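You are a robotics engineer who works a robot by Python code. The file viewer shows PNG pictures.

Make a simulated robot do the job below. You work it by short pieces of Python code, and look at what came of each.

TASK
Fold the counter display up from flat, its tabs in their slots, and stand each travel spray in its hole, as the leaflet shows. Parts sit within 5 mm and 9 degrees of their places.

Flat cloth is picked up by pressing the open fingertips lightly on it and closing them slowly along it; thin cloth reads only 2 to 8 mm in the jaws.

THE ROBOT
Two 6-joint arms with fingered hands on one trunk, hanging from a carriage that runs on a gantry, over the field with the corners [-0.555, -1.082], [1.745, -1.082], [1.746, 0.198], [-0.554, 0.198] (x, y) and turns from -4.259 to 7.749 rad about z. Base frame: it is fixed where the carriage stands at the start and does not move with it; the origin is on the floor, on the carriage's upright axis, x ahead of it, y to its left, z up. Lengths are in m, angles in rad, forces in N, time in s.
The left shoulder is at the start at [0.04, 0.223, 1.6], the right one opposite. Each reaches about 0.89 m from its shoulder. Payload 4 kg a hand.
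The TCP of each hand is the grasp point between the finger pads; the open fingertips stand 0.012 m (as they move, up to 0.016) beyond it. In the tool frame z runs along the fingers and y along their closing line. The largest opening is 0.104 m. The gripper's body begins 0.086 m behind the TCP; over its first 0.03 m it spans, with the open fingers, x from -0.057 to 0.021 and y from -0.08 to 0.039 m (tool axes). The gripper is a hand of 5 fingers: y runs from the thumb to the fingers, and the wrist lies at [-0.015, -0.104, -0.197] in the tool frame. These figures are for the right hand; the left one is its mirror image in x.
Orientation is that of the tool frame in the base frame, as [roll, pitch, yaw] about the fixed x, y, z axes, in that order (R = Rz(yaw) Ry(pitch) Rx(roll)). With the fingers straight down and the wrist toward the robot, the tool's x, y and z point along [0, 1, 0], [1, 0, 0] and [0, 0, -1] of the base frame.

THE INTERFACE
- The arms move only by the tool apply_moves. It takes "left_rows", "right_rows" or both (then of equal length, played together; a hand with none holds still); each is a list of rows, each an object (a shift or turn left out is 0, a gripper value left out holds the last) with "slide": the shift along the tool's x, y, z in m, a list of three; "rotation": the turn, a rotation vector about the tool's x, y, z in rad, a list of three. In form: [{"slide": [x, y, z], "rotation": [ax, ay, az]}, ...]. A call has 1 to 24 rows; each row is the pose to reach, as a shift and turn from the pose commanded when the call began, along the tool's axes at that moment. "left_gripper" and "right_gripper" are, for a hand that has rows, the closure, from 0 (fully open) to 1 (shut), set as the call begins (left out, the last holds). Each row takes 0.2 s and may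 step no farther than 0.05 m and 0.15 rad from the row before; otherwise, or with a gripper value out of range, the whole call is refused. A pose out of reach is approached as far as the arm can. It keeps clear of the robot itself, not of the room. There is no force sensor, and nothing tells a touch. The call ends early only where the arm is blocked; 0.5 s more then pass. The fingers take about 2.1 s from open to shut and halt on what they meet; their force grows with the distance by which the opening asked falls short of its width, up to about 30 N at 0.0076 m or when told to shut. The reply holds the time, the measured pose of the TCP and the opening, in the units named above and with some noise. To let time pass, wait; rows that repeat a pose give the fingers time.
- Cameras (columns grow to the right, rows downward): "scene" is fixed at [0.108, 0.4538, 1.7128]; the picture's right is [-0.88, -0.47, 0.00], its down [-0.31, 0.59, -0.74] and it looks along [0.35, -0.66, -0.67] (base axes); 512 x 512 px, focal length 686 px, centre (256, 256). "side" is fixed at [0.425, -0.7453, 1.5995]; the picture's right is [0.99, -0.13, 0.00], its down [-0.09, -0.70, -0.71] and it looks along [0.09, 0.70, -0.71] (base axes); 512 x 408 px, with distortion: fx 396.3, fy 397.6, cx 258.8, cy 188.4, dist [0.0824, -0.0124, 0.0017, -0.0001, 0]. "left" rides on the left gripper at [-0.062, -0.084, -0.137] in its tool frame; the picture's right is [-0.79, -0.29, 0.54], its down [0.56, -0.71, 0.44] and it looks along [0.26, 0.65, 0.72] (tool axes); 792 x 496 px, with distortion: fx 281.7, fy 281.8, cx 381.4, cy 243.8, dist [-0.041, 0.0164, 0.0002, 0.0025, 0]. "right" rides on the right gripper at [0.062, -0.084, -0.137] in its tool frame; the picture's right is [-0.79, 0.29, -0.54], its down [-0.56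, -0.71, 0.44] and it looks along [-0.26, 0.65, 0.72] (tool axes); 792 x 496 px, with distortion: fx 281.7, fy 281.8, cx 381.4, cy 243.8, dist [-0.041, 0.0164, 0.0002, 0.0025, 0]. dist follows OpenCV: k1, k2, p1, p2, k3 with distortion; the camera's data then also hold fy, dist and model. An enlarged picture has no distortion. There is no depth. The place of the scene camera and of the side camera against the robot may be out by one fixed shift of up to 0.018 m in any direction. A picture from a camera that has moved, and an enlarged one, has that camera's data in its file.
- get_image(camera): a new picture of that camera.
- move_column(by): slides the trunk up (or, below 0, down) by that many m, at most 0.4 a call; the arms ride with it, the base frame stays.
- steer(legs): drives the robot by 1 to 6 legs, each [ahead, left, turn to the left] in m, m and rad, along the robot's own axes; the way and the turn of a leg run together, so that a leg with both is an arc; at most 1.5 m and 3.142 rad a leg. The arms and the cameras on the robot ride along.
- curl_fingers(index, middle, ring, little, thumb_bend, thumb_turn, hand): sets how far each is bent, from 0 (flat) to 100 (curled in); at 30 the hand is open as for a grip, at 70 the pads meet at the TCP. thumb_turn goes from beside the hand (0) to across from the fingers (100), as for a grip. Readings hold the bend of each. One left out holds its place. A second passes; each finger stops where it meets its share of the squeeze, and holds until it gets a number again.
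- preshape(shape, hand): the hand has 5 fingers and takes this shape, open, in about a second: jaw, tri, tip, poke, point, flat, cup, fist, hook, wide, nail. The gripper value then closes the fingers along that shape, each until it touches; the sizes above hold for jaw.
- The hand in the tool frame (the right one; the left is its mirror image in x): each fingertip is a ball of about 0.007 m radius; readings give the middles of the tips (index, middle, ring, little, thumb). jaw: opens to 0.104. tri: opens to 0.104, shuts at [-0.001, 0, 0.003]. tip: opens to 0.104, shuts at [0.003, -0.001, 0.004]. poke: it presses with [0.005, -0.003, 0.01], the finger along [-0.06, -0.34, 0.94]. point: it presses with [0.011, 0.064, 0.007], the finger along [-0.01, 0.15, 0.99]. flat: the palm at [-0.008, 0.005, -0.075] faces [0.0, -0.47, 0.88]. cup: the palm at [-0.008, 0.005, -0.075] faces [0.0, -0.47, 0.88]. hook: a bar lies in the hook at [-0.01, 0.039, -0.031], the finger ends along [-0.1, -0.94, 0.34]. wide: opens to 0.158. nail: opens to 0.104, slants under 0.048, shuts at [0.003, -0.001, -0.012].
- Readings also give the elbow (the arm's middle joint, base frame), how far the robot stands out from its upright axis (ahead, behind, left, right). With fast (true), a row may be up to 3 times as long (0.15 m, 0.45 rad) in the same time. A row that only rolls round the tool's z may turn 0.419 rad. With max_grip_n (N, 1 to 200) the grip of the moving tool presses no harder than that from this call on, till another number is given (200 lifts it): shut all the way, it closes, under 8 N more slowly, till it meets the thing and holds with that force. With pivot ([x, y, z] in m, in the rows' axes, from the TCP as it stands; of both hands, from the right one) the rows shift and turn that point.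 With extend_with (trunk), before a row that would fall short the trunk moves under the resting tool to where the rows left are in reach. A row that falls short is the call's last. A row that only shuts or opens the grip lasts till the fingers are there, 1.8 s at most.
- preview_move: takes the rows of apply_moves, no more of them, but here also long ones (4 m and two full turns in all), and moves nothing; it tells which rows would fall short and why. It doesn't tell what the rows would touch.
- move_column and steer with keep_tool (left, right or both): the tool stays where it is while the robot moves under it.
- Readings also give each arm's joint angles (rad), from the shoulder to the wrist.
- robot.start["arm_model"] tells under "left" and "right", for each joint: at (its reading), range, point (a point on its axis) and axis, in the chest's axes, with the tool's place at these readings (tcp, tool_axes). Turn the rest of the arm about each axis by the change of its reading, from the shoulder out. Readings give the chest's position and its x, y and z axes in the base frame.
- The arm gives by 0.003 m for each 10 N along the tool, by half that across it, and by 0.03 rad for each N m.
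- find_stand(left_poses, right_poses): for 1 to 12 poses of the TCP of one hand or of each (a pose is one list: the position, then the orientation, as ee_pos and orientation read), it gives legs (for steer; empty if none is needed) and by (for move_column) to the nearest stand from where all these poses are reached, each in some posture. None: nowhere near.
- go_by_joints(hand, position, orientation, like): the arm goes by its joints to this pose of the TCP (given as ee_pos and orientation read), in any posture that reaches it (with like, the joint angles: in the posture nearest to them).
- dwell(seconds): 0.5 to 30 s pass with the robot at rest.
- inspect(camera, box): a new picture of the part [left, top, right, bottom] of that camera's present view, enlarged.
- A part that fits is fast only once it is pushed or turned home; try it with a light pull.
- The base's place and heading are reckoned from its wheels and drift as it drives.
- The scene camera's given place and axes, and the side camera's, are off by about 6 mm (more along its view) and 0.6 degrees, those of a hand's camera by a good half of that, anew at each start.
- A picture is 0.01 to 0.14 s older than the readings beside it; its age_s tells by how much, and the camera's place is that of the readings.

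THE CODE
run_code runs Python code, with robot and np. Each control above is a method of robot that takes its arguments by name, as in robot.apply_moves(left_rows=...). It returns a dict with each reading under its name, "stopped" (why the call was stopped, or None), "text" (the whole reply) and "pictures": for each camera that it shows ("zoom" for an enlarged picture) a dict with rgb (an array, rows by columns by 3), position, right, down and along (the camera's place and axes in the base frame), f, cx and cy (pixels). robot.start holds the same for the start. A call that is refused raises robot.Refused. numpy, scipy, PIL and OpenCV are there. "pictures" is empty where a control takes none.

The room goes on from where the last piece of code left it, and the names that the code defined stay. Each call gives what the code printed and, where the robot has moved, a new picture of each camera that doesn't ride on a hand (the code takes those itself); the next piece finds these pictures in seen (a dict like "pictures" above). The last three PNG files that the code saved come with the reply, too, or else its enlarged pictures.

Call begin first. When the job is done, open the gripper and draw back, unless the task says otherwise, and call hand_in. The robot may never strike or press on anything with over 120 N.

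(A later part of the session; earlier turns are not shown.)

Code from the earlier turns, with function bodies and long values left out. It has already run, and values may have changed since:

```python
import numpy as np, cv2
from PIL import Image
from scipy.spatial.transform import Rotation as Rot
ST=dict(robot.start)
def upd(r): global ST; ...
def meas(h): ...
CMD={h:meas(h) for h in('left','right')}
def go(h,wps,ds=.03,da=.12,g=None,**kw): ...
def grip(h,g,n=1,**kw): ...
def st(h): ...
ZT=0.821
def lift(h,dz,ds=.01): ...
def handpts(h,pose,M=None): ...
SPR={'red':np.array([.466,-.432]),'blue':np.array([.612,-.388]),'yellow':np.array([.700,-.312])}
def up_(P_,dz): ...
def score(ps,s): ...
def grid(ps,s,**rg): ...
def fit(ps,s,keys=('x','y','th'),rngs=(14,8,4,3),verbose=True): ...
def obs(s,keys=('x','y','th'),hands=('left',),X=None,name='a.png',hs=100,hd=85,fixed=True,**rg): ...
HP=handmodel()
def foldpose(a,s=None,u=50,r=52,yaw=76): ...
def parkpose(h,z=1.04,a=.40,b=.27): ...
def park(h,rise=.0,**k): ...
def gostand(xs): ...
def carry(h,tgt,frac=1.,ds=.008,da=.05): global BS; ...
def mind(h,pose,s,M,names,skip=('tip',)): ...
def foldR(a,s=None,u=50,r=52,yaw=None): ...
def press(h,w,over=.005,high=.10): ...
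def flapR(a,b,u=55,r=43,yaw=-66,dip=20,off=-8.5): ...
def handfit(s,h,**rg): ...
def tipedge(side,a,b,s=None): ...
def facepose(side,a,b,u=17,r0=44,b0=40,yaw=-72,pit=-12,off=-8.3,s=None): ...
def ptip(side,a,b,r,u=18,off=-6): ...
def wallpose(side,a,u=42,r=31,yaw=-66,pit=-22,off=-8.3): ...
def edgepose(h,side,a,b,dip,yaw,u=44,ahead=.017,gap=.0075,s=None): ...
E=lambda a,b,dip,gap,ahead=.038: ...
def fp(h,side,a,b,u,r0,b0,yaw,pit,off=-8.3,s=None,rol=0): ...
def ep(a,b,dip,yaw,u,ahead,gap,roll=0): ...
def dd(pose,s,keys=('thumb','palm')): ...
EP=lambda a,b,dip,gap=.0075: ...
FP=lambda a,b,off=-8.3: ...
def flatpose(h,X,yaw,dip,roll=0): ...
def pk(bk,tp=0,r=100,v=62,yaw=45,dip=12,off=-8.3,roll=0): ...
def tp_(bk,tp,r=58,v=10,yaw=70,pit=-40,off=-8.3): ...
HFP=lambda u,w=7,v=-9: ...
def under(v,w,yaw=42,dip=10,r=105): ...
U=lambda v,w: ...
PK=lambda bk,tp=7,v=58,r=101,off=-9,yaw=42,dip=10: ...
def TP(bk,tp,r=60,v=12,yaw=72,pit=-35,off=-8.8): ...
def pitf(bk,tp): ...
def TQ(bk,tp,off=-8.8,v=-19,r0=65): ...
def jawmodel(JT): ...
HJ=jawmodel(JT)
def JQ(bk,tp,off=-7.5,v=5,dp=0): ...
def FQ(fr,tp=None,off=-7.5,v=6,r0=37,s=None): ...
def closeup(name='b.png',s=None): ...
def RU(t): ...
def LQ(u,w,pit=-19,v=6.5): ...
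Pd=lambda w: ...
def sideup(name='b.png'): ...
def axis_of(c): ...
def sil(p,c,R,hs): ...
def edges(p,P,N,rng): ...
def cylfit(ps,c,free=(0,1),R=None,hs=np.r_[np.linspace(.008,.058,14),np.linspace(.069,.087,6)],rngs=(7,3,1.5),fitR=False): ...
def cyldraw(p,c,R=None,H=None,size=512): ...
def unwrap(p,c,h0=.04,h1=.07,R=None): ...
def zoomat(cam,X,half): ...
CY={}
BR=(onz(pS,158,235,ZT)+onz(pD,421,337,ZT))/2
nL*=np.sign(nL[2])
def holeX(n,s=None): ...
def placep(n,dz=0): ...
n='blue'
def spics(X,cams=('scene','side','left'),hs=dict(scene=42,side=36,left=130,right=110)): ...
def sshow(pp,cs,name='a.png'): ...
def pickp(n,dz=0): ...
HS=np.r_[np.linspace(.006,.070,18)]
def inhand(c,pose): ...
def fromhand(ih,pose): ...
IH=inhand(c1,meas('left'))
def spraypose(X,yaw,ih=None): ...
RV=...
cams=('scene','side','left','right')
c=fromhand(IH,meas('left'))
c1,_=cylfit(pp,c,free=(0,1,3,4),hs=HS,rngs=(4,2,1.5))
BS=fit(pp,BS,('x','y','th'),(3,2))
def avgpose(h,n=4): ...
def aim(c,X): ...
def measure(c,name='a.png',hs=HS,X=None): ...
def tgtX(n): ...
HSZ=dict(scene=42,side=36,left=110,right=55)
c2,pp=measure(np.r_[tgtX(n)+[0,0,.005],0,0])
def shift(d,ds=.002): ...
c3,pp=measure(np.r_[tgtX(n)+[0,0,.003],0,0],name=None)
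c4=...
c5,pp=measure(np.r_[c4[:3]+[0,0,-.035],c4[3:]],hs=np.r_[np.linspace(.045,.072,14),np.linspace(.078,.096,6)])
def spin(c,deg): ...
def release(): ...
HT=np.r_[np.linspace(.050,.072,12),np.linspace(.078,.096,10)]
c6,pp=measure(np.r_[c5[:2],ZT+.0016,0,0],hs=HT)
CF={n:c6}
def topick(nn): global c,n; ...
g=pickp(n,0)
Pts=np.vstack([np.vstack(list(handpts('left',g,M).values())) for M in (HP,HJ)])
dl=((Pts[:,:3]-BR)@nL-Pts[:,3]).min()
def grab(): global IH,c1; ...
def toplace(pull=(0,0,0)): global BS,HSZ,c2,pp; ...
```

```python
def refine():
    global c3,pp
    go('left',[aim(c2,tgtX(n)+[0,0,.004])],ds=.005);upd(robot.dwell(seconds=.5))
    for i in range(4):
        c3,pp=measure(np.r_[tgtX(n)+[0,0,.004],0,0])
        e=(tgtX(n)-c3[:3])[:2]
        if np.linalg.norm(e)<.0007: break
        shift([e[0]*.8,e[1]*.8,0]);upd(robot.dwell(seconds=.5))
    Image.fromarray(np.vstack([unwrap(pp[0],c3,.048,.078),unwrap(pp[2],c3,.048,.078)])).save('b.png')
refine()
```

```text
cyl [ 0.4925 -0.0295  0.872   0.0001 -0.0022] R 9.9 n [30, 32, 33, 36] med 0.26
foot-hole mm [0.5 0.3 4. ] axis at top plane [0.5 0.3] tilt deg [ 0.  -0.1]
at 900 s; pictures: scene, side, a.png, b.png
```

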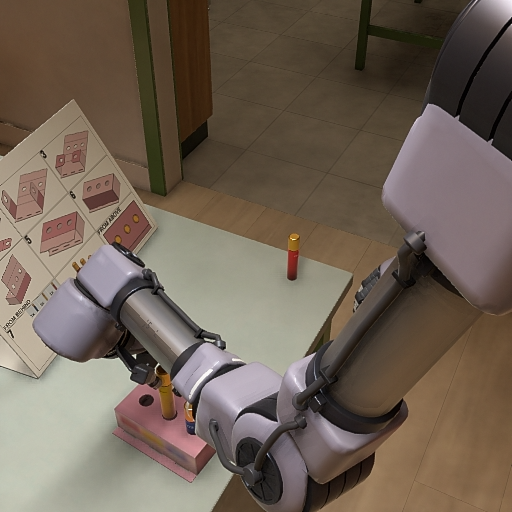

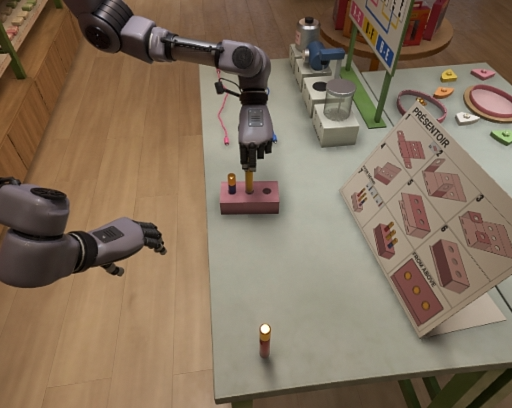

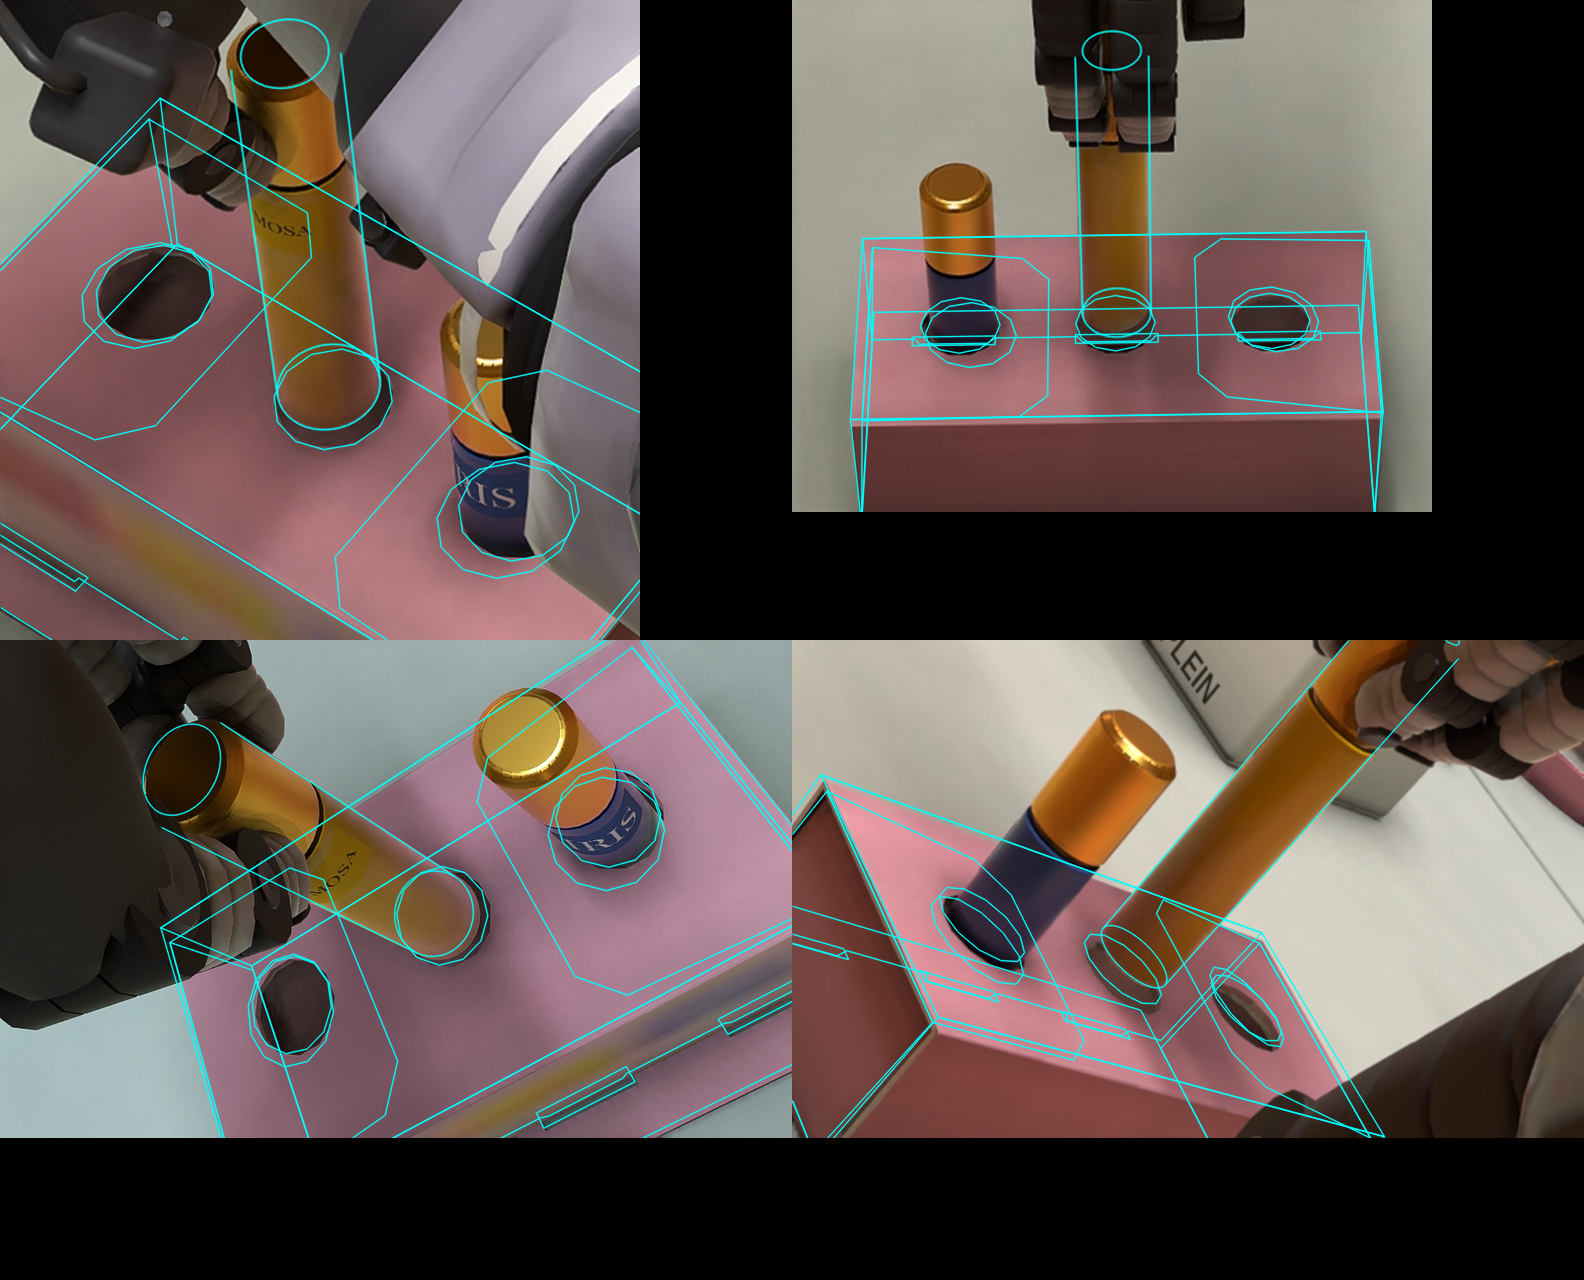

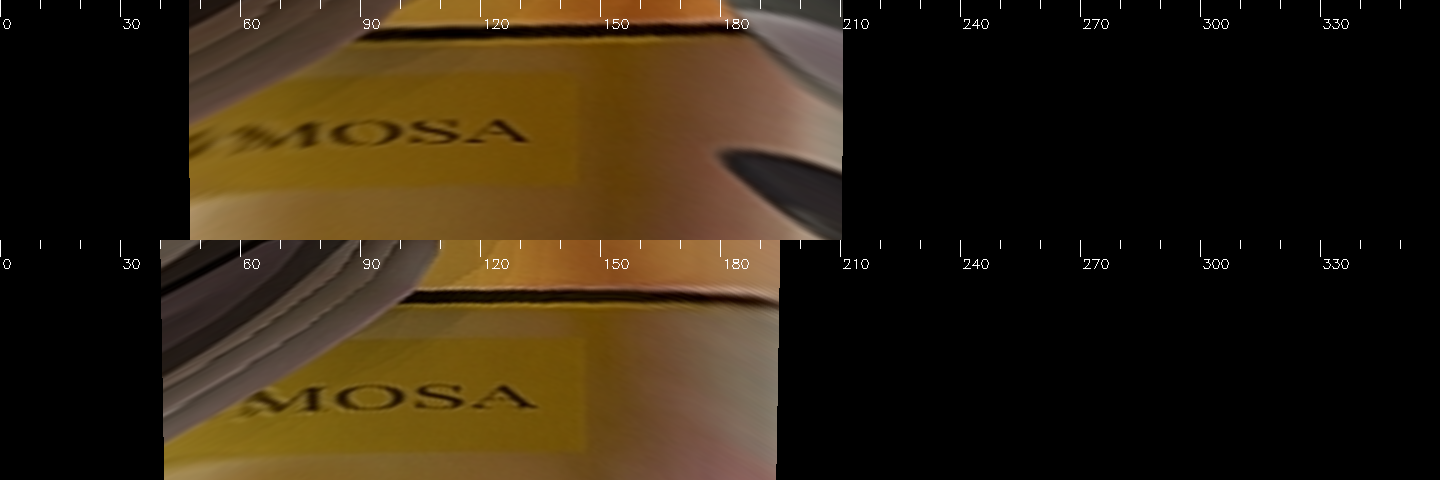

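```python
def insert():
    global c4,c5,pp
    e=(tgtX(n)-c3[:3])[:2]
    shift([e[0]*.6,e[1]*.6,-.002]);shift([0,0,-.010],ds=.0015);upd(robot.dwell(seconds=.5));st('left')
    c4,pp=measure(np.r_[tgtX(n)+[0,0,-.008],0,0],hs=np.linspace(.014,.070,16),name='b.png')
    s=fit(pp,BS,('x','y','th'),(3,2),verbose=False);mv=np.hypot(s['x']-BS['x'],s['y']-BS['y']);dz=meas('left')[0][2]-CMD['left'][0][2];print('box moved',mv,'dz',dz)
    if dz<.002 and mv<.002 and np.abs(c4[3:]).max()<.03:
        shift([0,0,-.034],ds=.003);upd(robot.dwell(seconds=.5));st('left')
        c5,pp=measure(np.r_[c4[:3]+[0,0,-.034],c4[3:]],hs=np.r_[np.linspace(.045,.072,14),np.linspace(.078,.096,6)])
insert()
```

```text
cmd [ 0.4918 -0.0285  0.9491] d [-0.7 -1.8 -0.3] rot [-1.  2.  4.] tipz [ 945.1  945.3 1015.5 1019.   946.5] loc [[-7.0, 13.4, 3.9], [10.4, 11.7, 3.9], [0.3, -13.7, 2.0]]
cyl [ 0.4921 -0.0308  0.86    0.0077  0.0048] R 9.9 n [30, 27, 24, 32] med 0.25
foot-hole mm [ 0. -1. -8.] axis at top plane [ 0.1 -0.9] tilt deg [0.4 0.3]
box moved 0.00045475734104201605 dz -0.0002569186388072797
cmd [ 0.4918 -0.0285  0.9151] d [-0.3 -0.5 -1. ] rot [-1.  2.  4.] tipz [910.6 910.6 980.8 984.3 910.4] loc [[-7.0, 12.6, 3.7], [10.4, 11.7, 3.9], [-0.9, -15.0, 3.4]]
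cyl [ 0.4922 -0.0327  0.826   0.0046  0.0348] R 9.9 n [31, 19, 31, 34] med 0.09
foot-hole mm [  0.1  -2.9 -42. ] axis at top plane [ 0.3 -1.4] tilt deg [0.3 2. ]
at 906 s; pictures: scene, side, b.png, a.png
```

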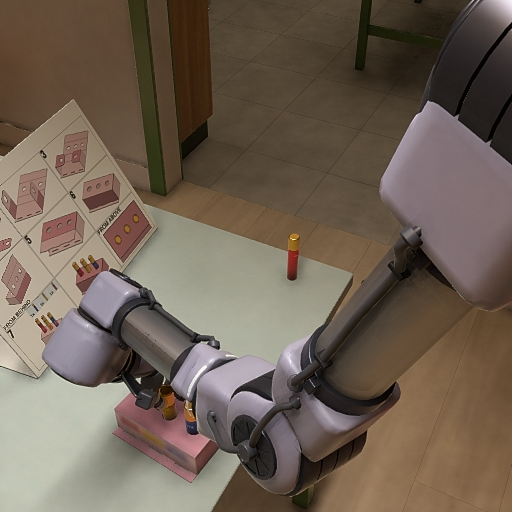

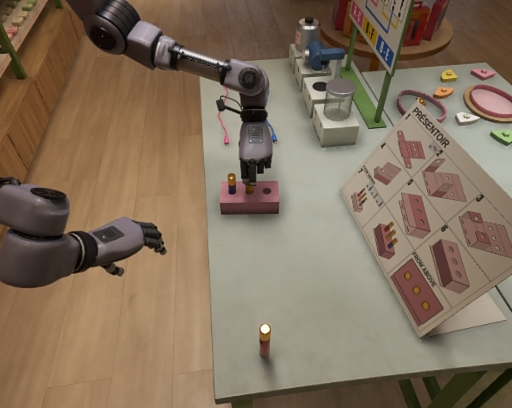

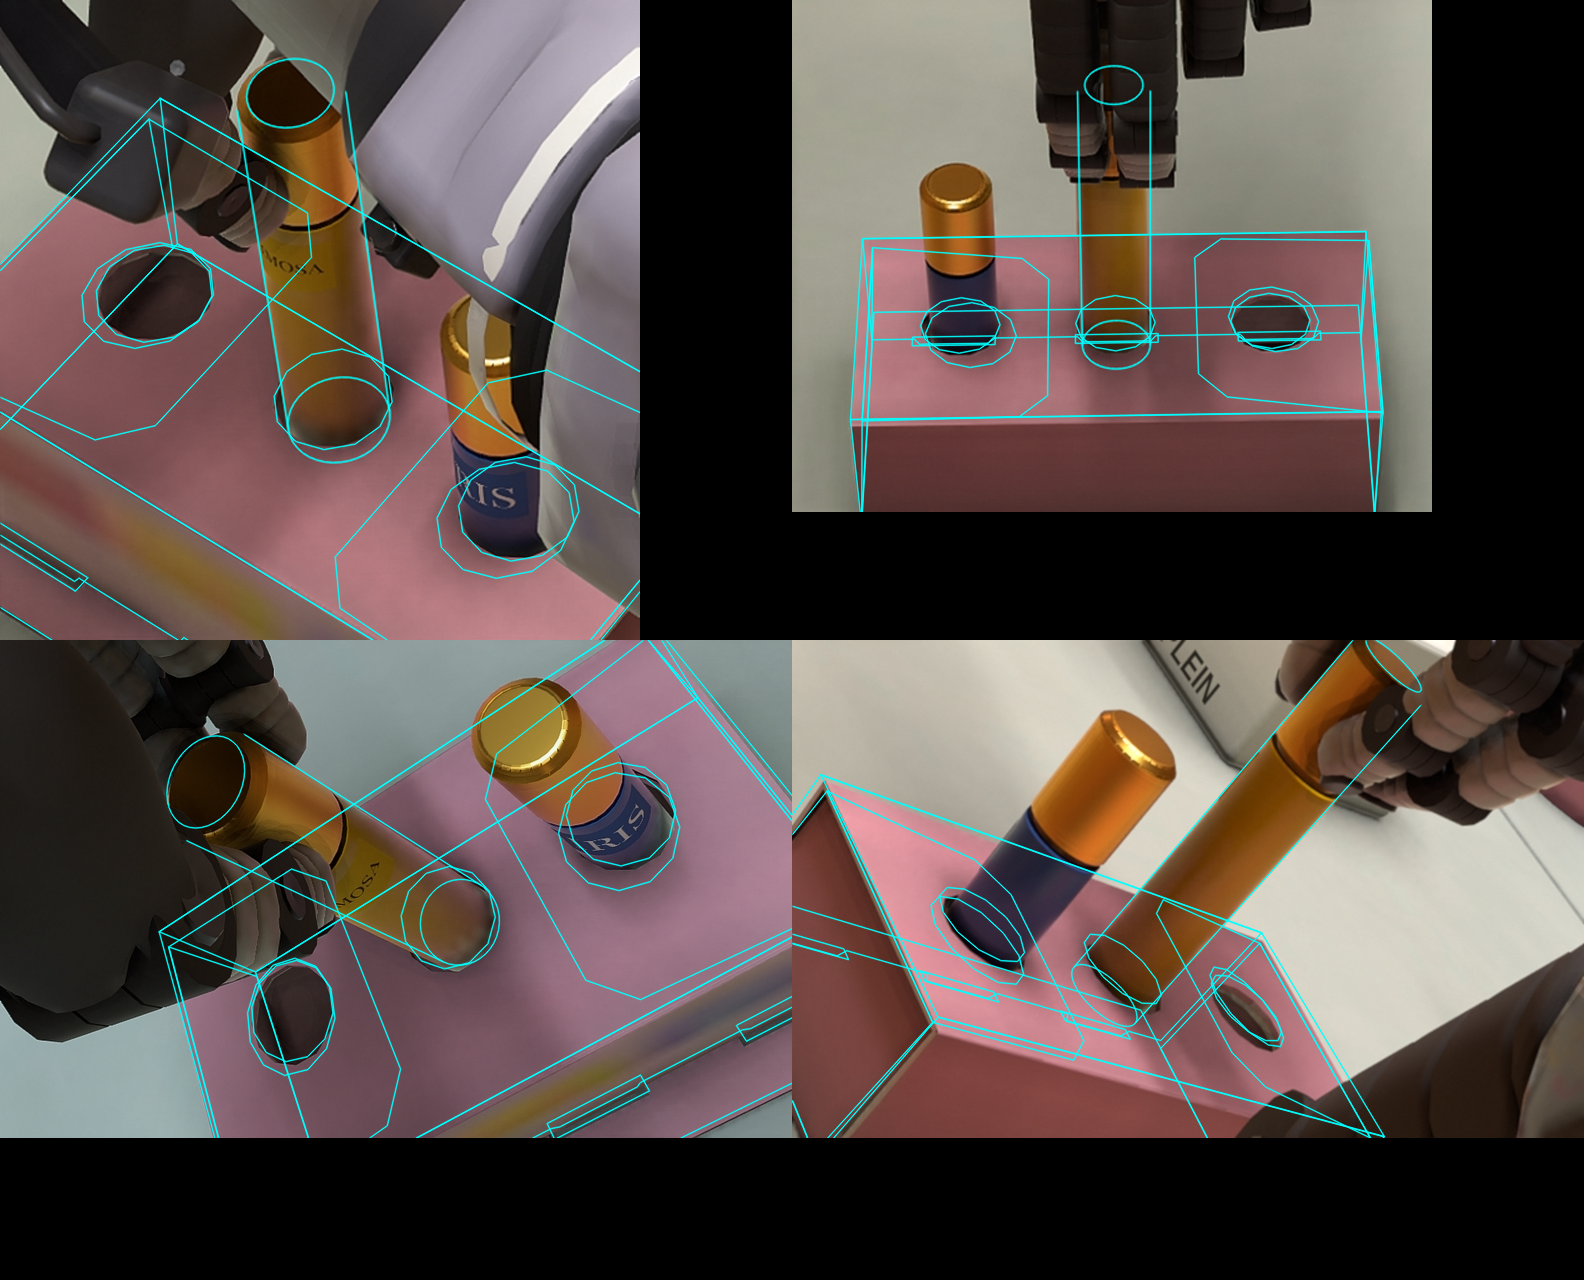

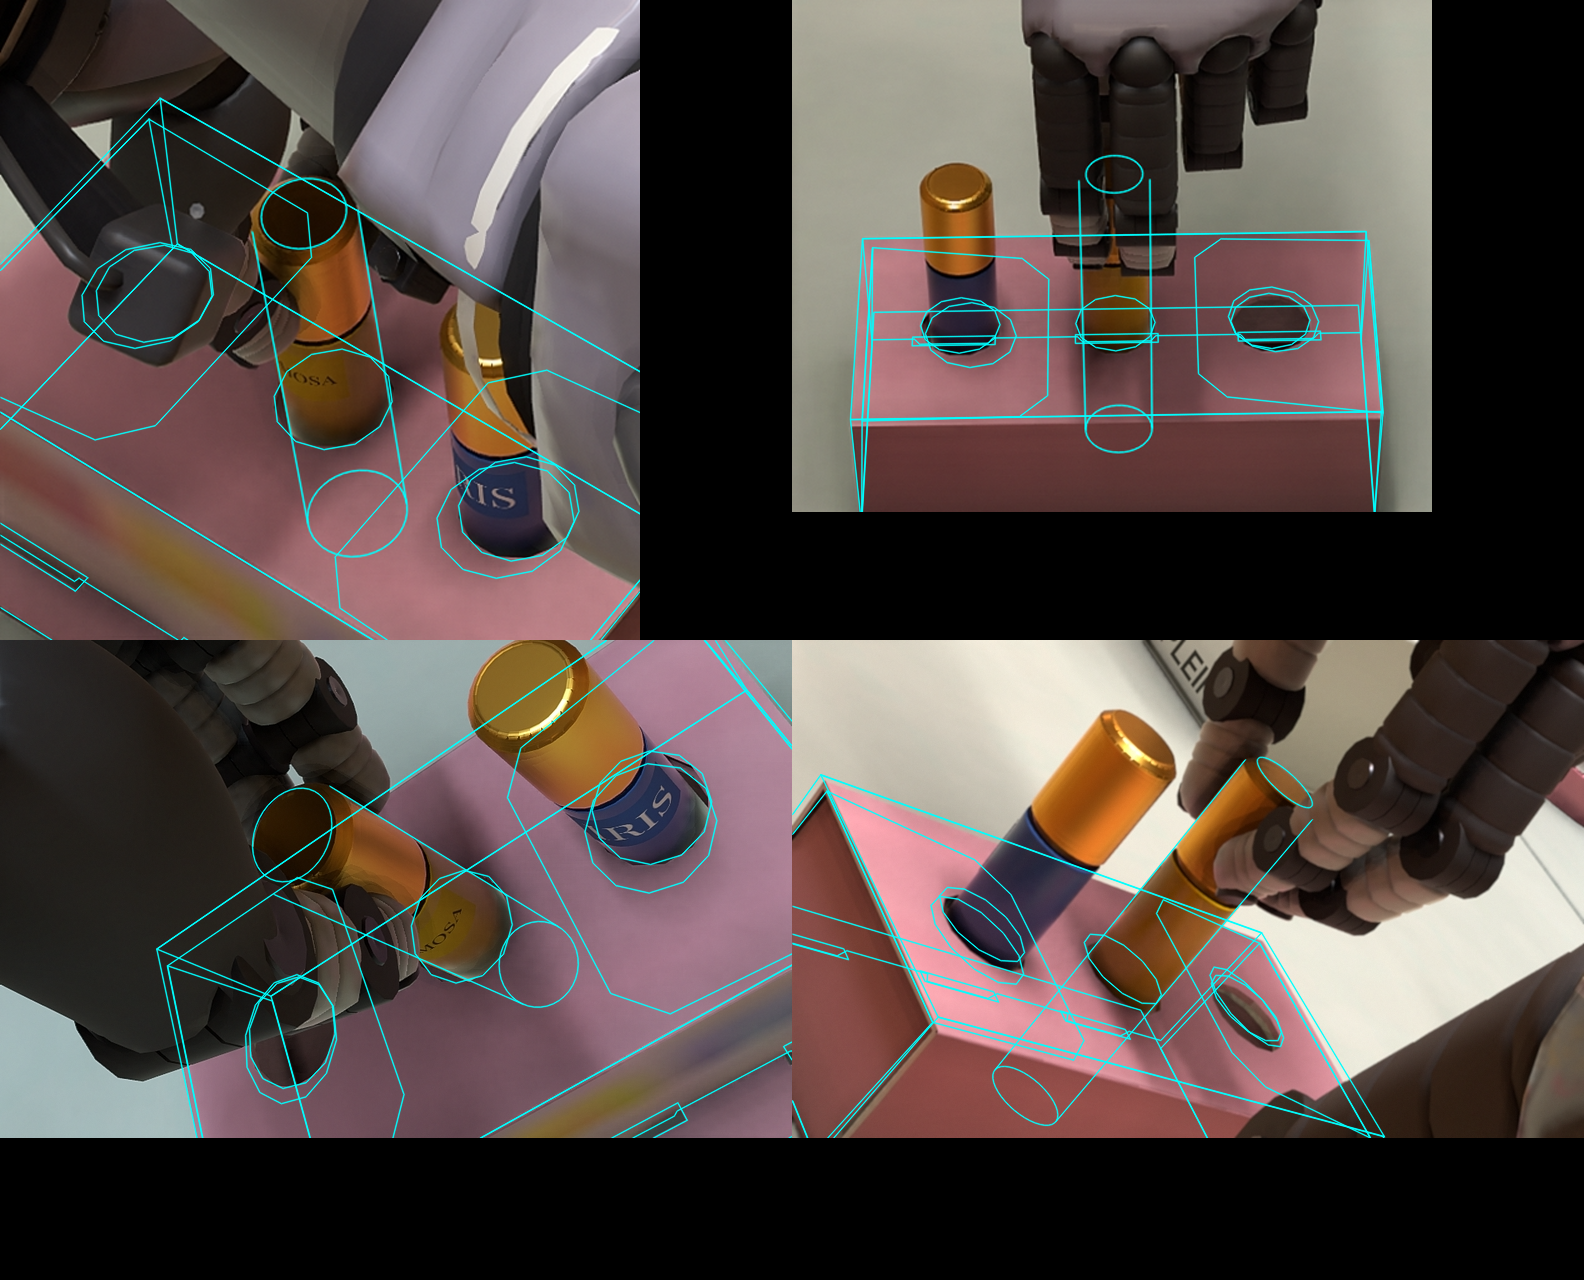

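```python
HI=np.r_[np.linspace(.045,.072,14),np.linspace(.078,.096,6)]
def straighten(k=.8):
    global c5,pp
    X=np.r_[tgtX(n)[:2],c5[2]];P=aim(c5,X);p,R=CMD['left']
    P=(p+k*(P[0]-p),Rot.from_rotvec(k*Rot.from_matrix(P[1]@R.T).as_rotvec()).as_matrix()@R)
    go('left',[P],ds=.001,da=.01);upd(robot.dwell(seconds=.5));st('left')
    c5,pp=measure(np.r_[X,0,0],hs=HI)
straighten()
```

```text
cmd [ 0.4914 -0.0287  0.9151] d [-1.6  0.1  0.9] rot [-0.  2.  5.] tipz [912.1 912.1 982.9 986.4 912.7] loc [[-7.0, 12.6, 3.7], [10.4, 11.7, 3.9], [-0.9, -15.0, 3.4]]
cyl [ 0.4924 -0.0312  0.826  -0.0026  0.0079] R 9.9 n [34, 19, 34, 34] med 0.27
foot-hole mm [  0.4  -1.4 -42. ] axis at top plane [ 0.2 -1.1] tilt deg [-0.1  0.5]
at 907 s; pictures: scene, side, a.png
```

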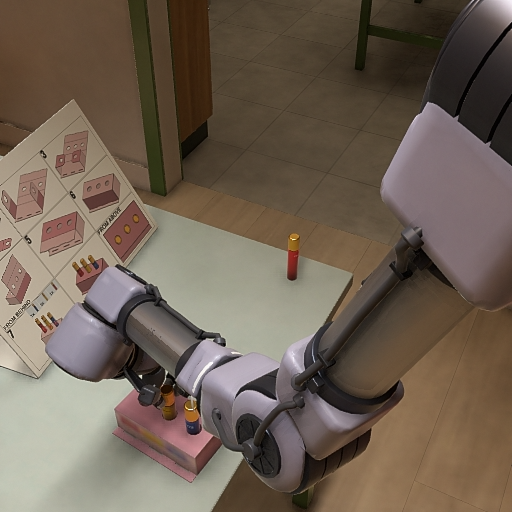

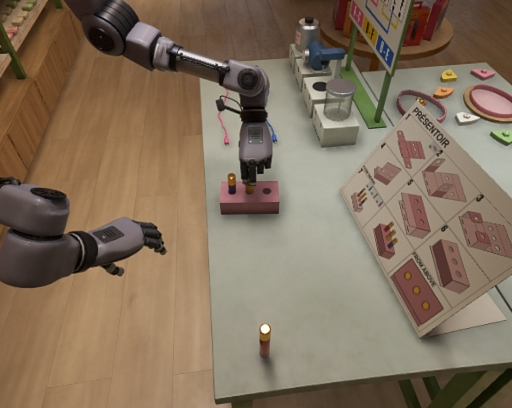

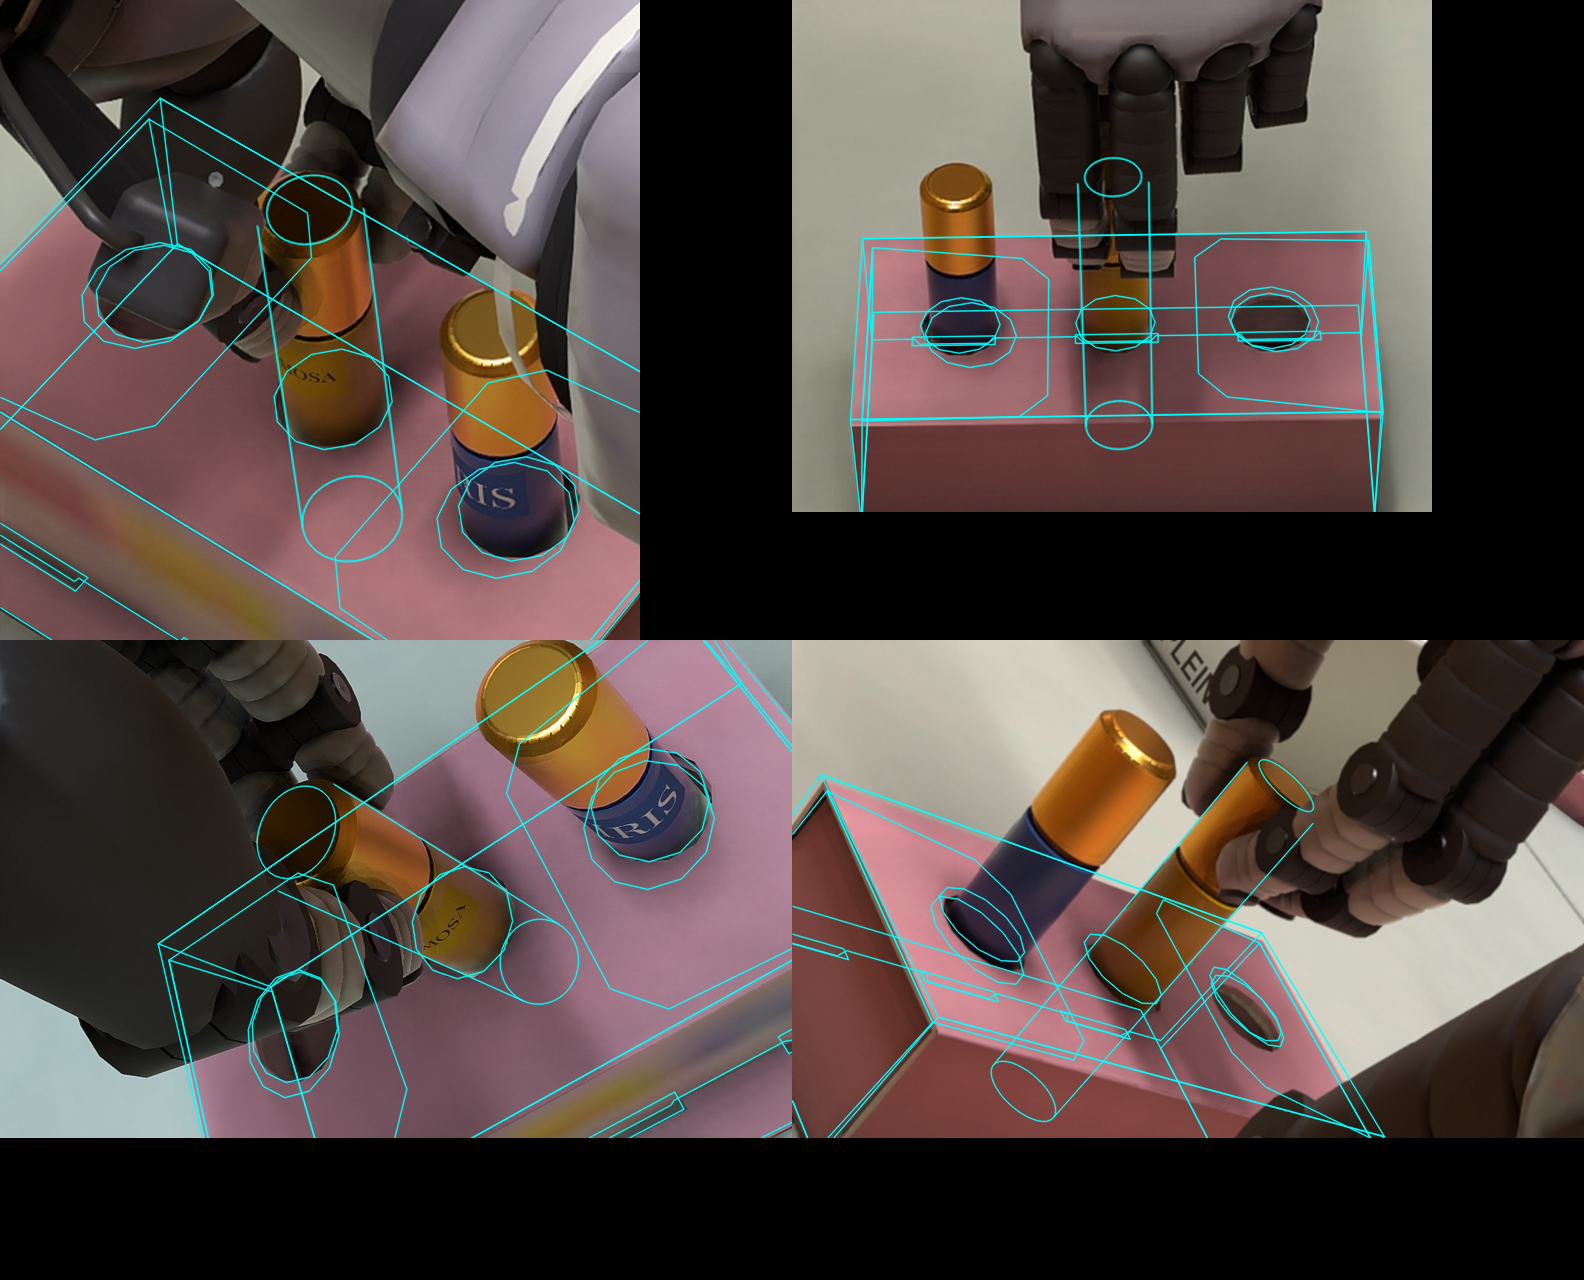

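```python
shift([0,.0005,-.0044],ds=.0012);upd(robot.dwell(seconds=.5));st('left')
release()
c6,pp=measure(np.r_[c5[:2],ZT+.0016,0,0],hs=HT);CF[n]=c6;SPR[n]=c6[:2].copy()
Image.fromarray(np.vstack([unwrap(pp[0],c6,.048,.078),unwrap(pp[2],c6,.048,.078)])).save('b.png')
```

```text
cmd [ 0.4914 -0.0282  0.9107] d [ 0.2 -1.1  1.4] rot [-3.  1.  5.] tipz [908.2 908.3 979.  982.5 908.8] loc [[-7.0, 12.6, 3.7], [10.4, 11.7, 3.9], [-0.9, -15.0, 3.4]]
0.0208
0.033
cyl [ 0.4915 -0.0301  0.8226  0.0083 -0.0009] R 9.9 n [43, 37, 29, 44] med 0.2
foot-hole mm [ -0.6  -0.3 -45.4] axis at top plane [-0.2 -0.3] tilt deg [ 0.5 -0.1]
at 916 s; pictures: scene, side, a.png, b.png
```

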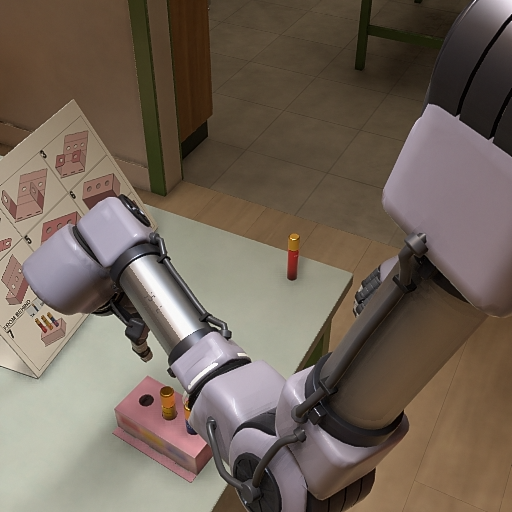

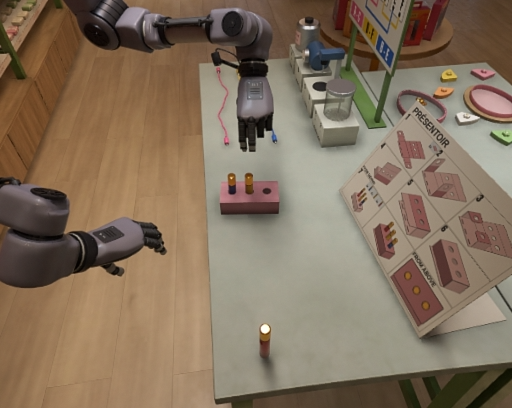

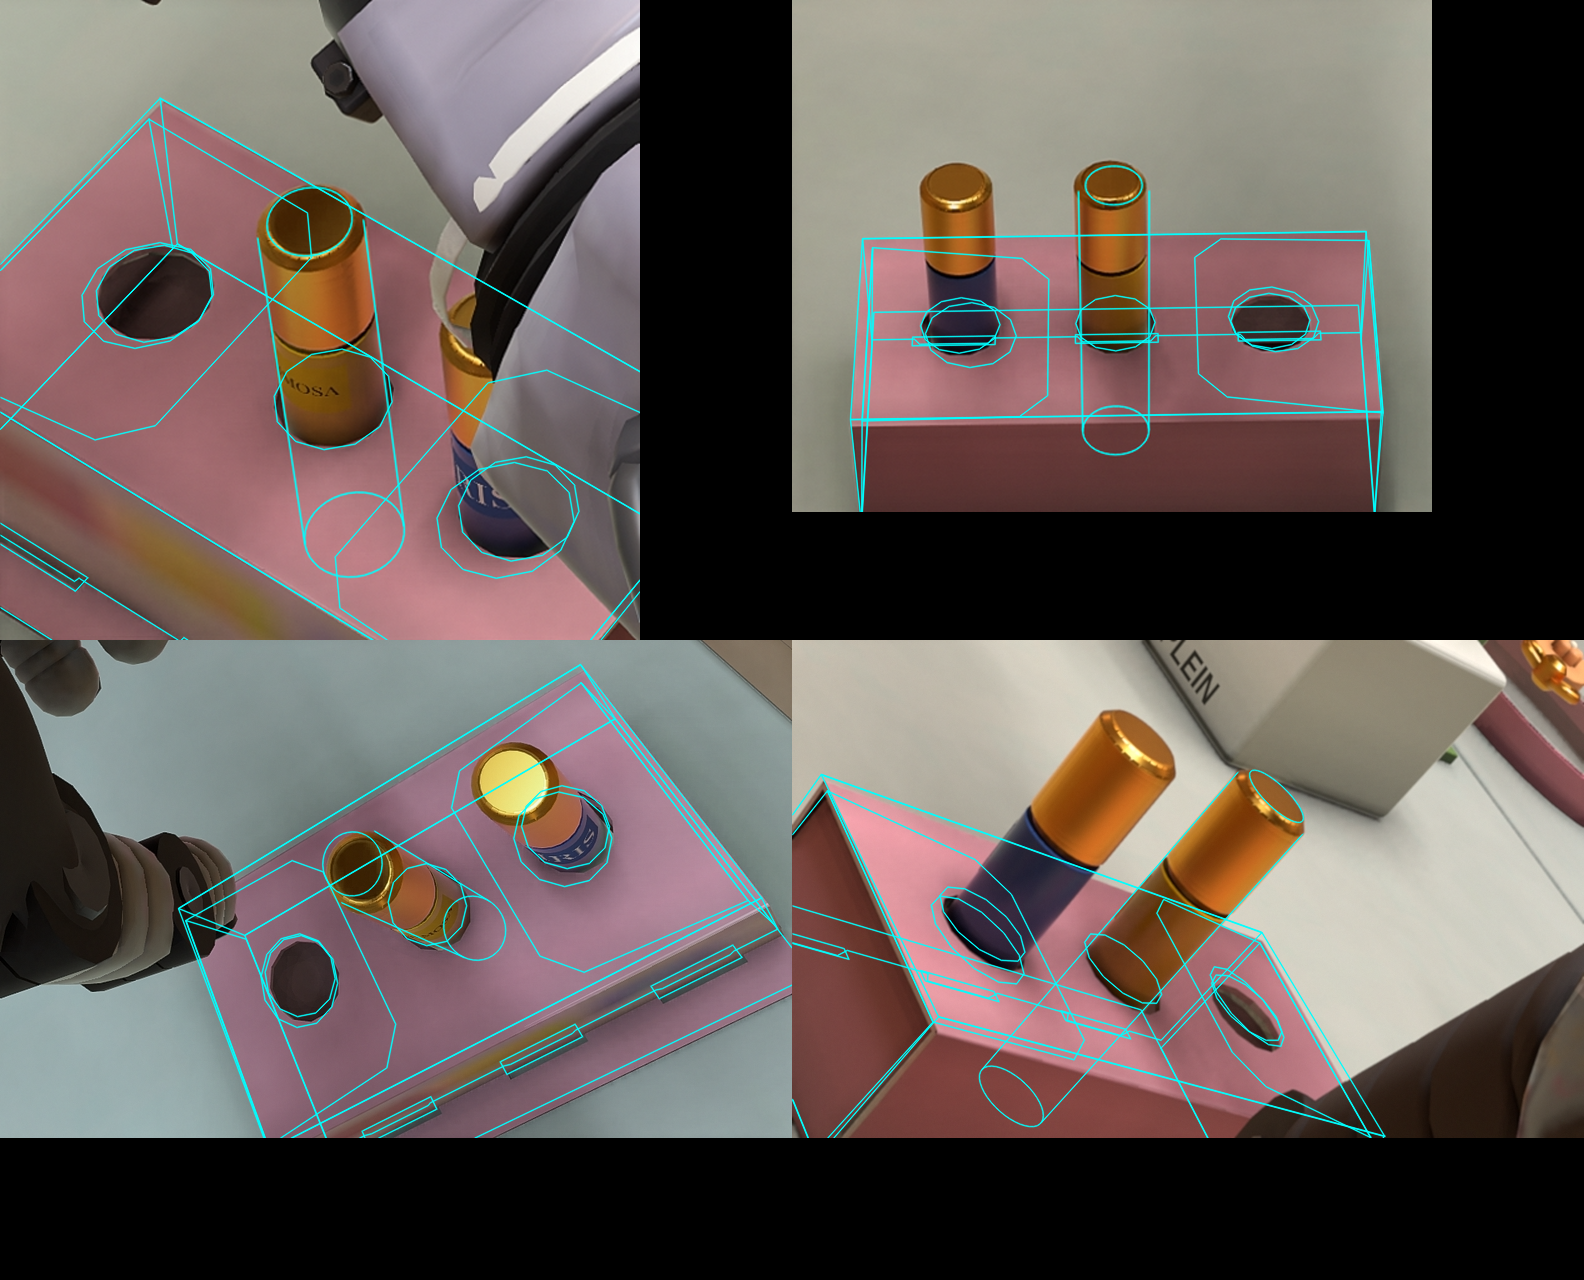

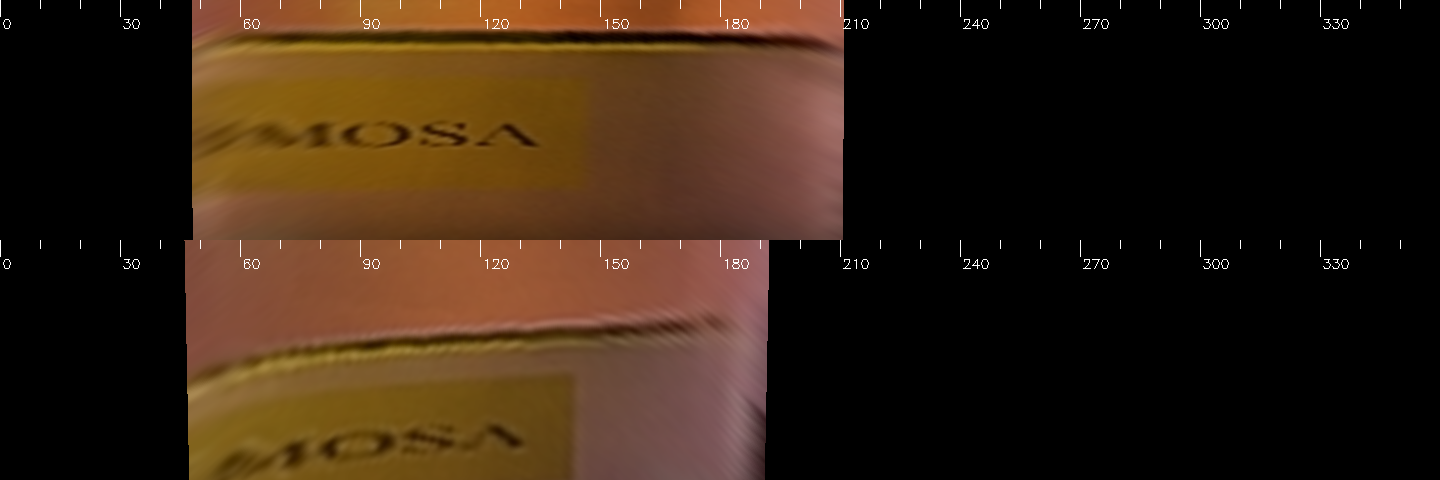

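```python
def topick(nn,stand):
    global n,c
    n=nn
    go('right',[parkpose('right',z=1.13,a=.33)],free=True)
    grip('left',.6,n=2)
    gostand(stand)
    go('left',[pickp(n,.13),pickp(n,.05)],free=True);st('left');print(ST['left_joint angles'],ST['left_grip_width'])
    pp=spics(CY[n][:3]+[0,0,.06]);c,_=cylfit(pp,CY[n],rngs=(3,2,1.5));sshow(pp,c)
    cylfit(pp[2:],CY[n],rngs=(3,2,1.5))
    Image.fromarray(np.vstack([unwrap(pp[0],c,.045,.075),unwrap(pp[2],c,.045,.075)])).save('b.png')
topick('red',[.06,-.715,1.56,0])
```

```text
robot [0.0514, -0.6997, -0.008] [0.0514, -0.6978, 1.5568] [1.0, -0.0069, 0.0] 
cmd [ 0.4753 -0.4269  0.959 ] d [-0.6 -0.7  0.1] rot [-0.  4. -1.] tipz [ 955.   954.6 1013.9 1022.1  956.7] loc [[-7.6, 28.5, 3.9], [9.1, 27.5, 4.3], [0.6, -29.4, 2.6]]
[-0.161, 0.033, 0.0, 1.656, 0.098, -0.859, -0.106] 0.041
cyl [ 0.4756 -0.4244  0.821   0.      0.    ] R 9.9 n [40, 40, 40] med 0.26
cyl [ 0.4748 -0.4247  0.821   0.      0.    ] R 9.9 n [40] med 0.07
at 928 s; pictures: scene, side, a.png, b.png
```

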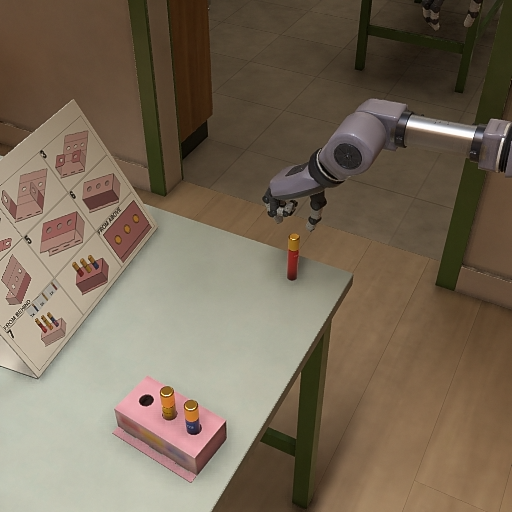

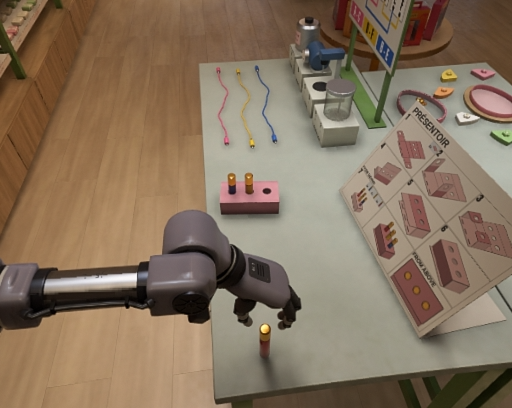

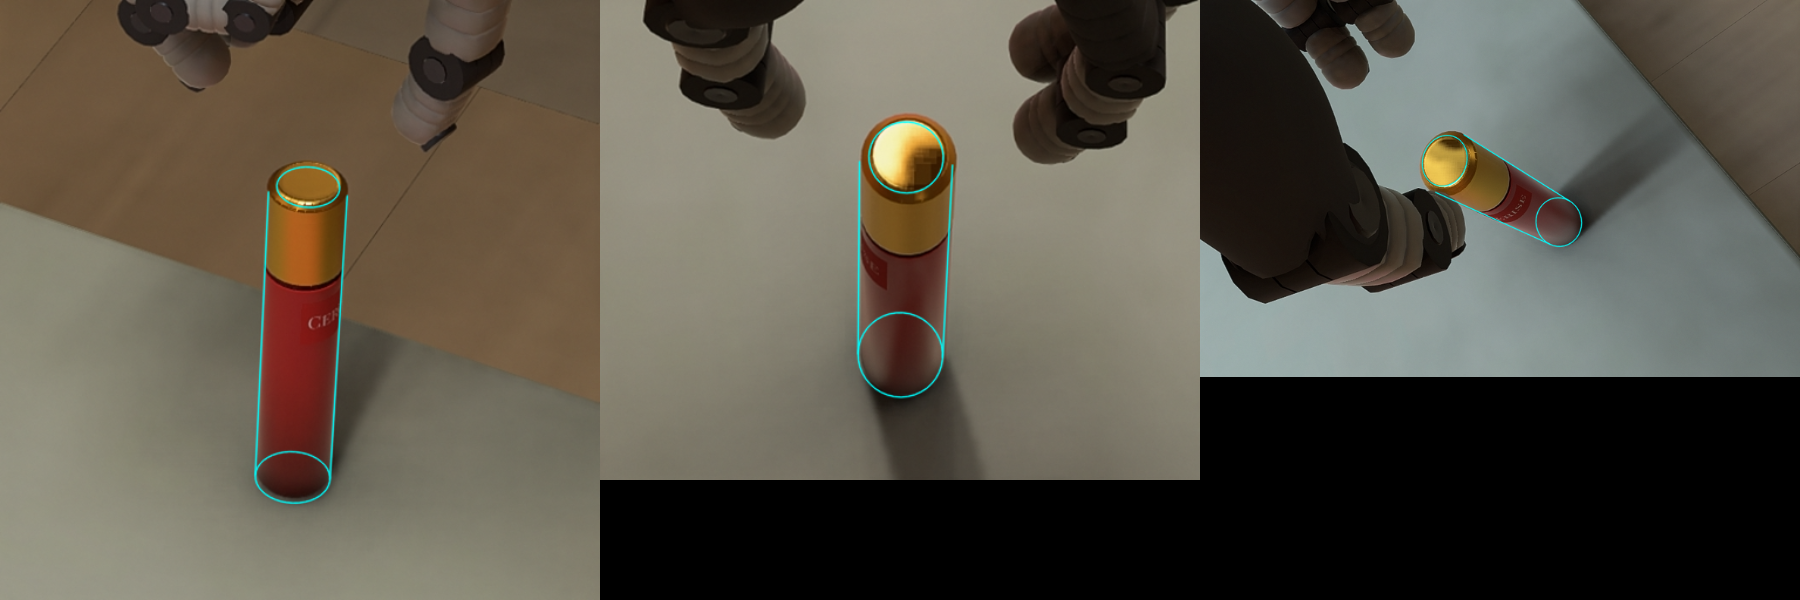

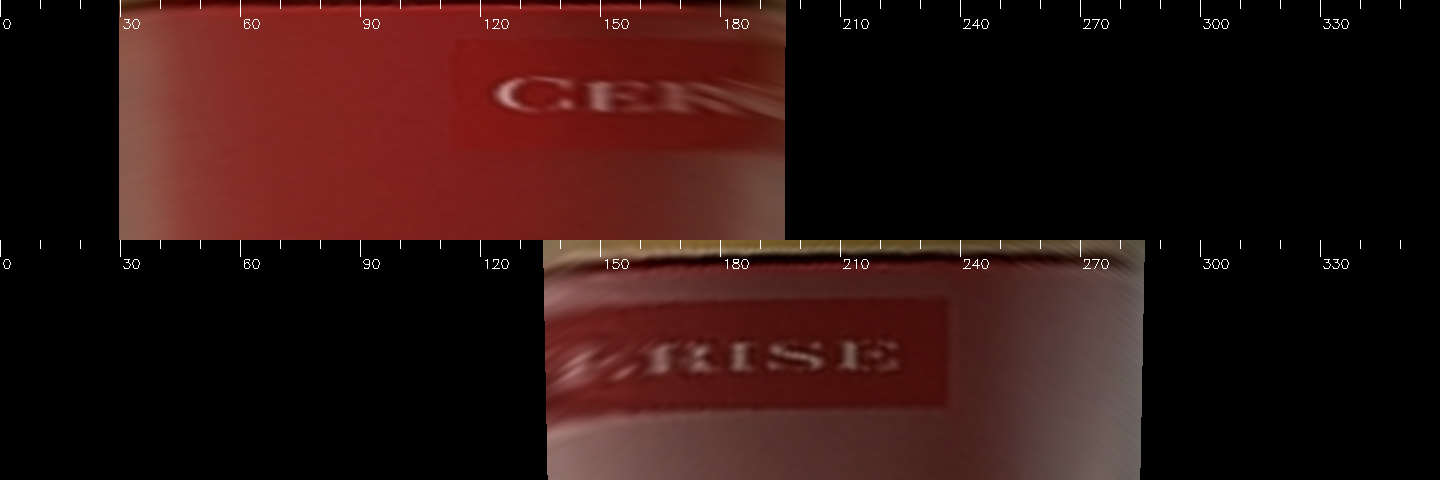

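```python
CY[n]=c
grab()
```

```text
cmd [ 0.4752 -0.4254  0.9093] d [-0.2 -0.2  0.7] rot [ 2. -1. -1.] tipz [906.1 905.7 964.9 973.1 907.4] loc [[-7.6, 28.5, 3.9], [9.1, 27.5, 4.3], [0.6, -29.4, 2.6]]
0.0126 [[ -7.1  12.7   3.1]
 [ 10.7  11.8   4.3]
 [ -0.4 -15.4   3.6]]
cmd [ 0.4752 -0.4254  0.9294] d [-1.2  0.5 -1.1] rot [ 2. -2. -1.] tipz [925.1 924.  994.7 998.8 924.6] loc [[-7.1, 12.7, 3.1], [10.7, 11.8, 4.3], [-0.4, -15.4, 3.6]]
cyl [ 0.4743 -0.4215  0.841   0.0049 -0.0269] R 9.9 n [36, 33, 33] med 0.27
(array([ 0.0032, -0.0001,  0.0872]), array([-0.0233,  0.0089, -0.9997]))
at 937 s; pictures: scene, side, a.png
```

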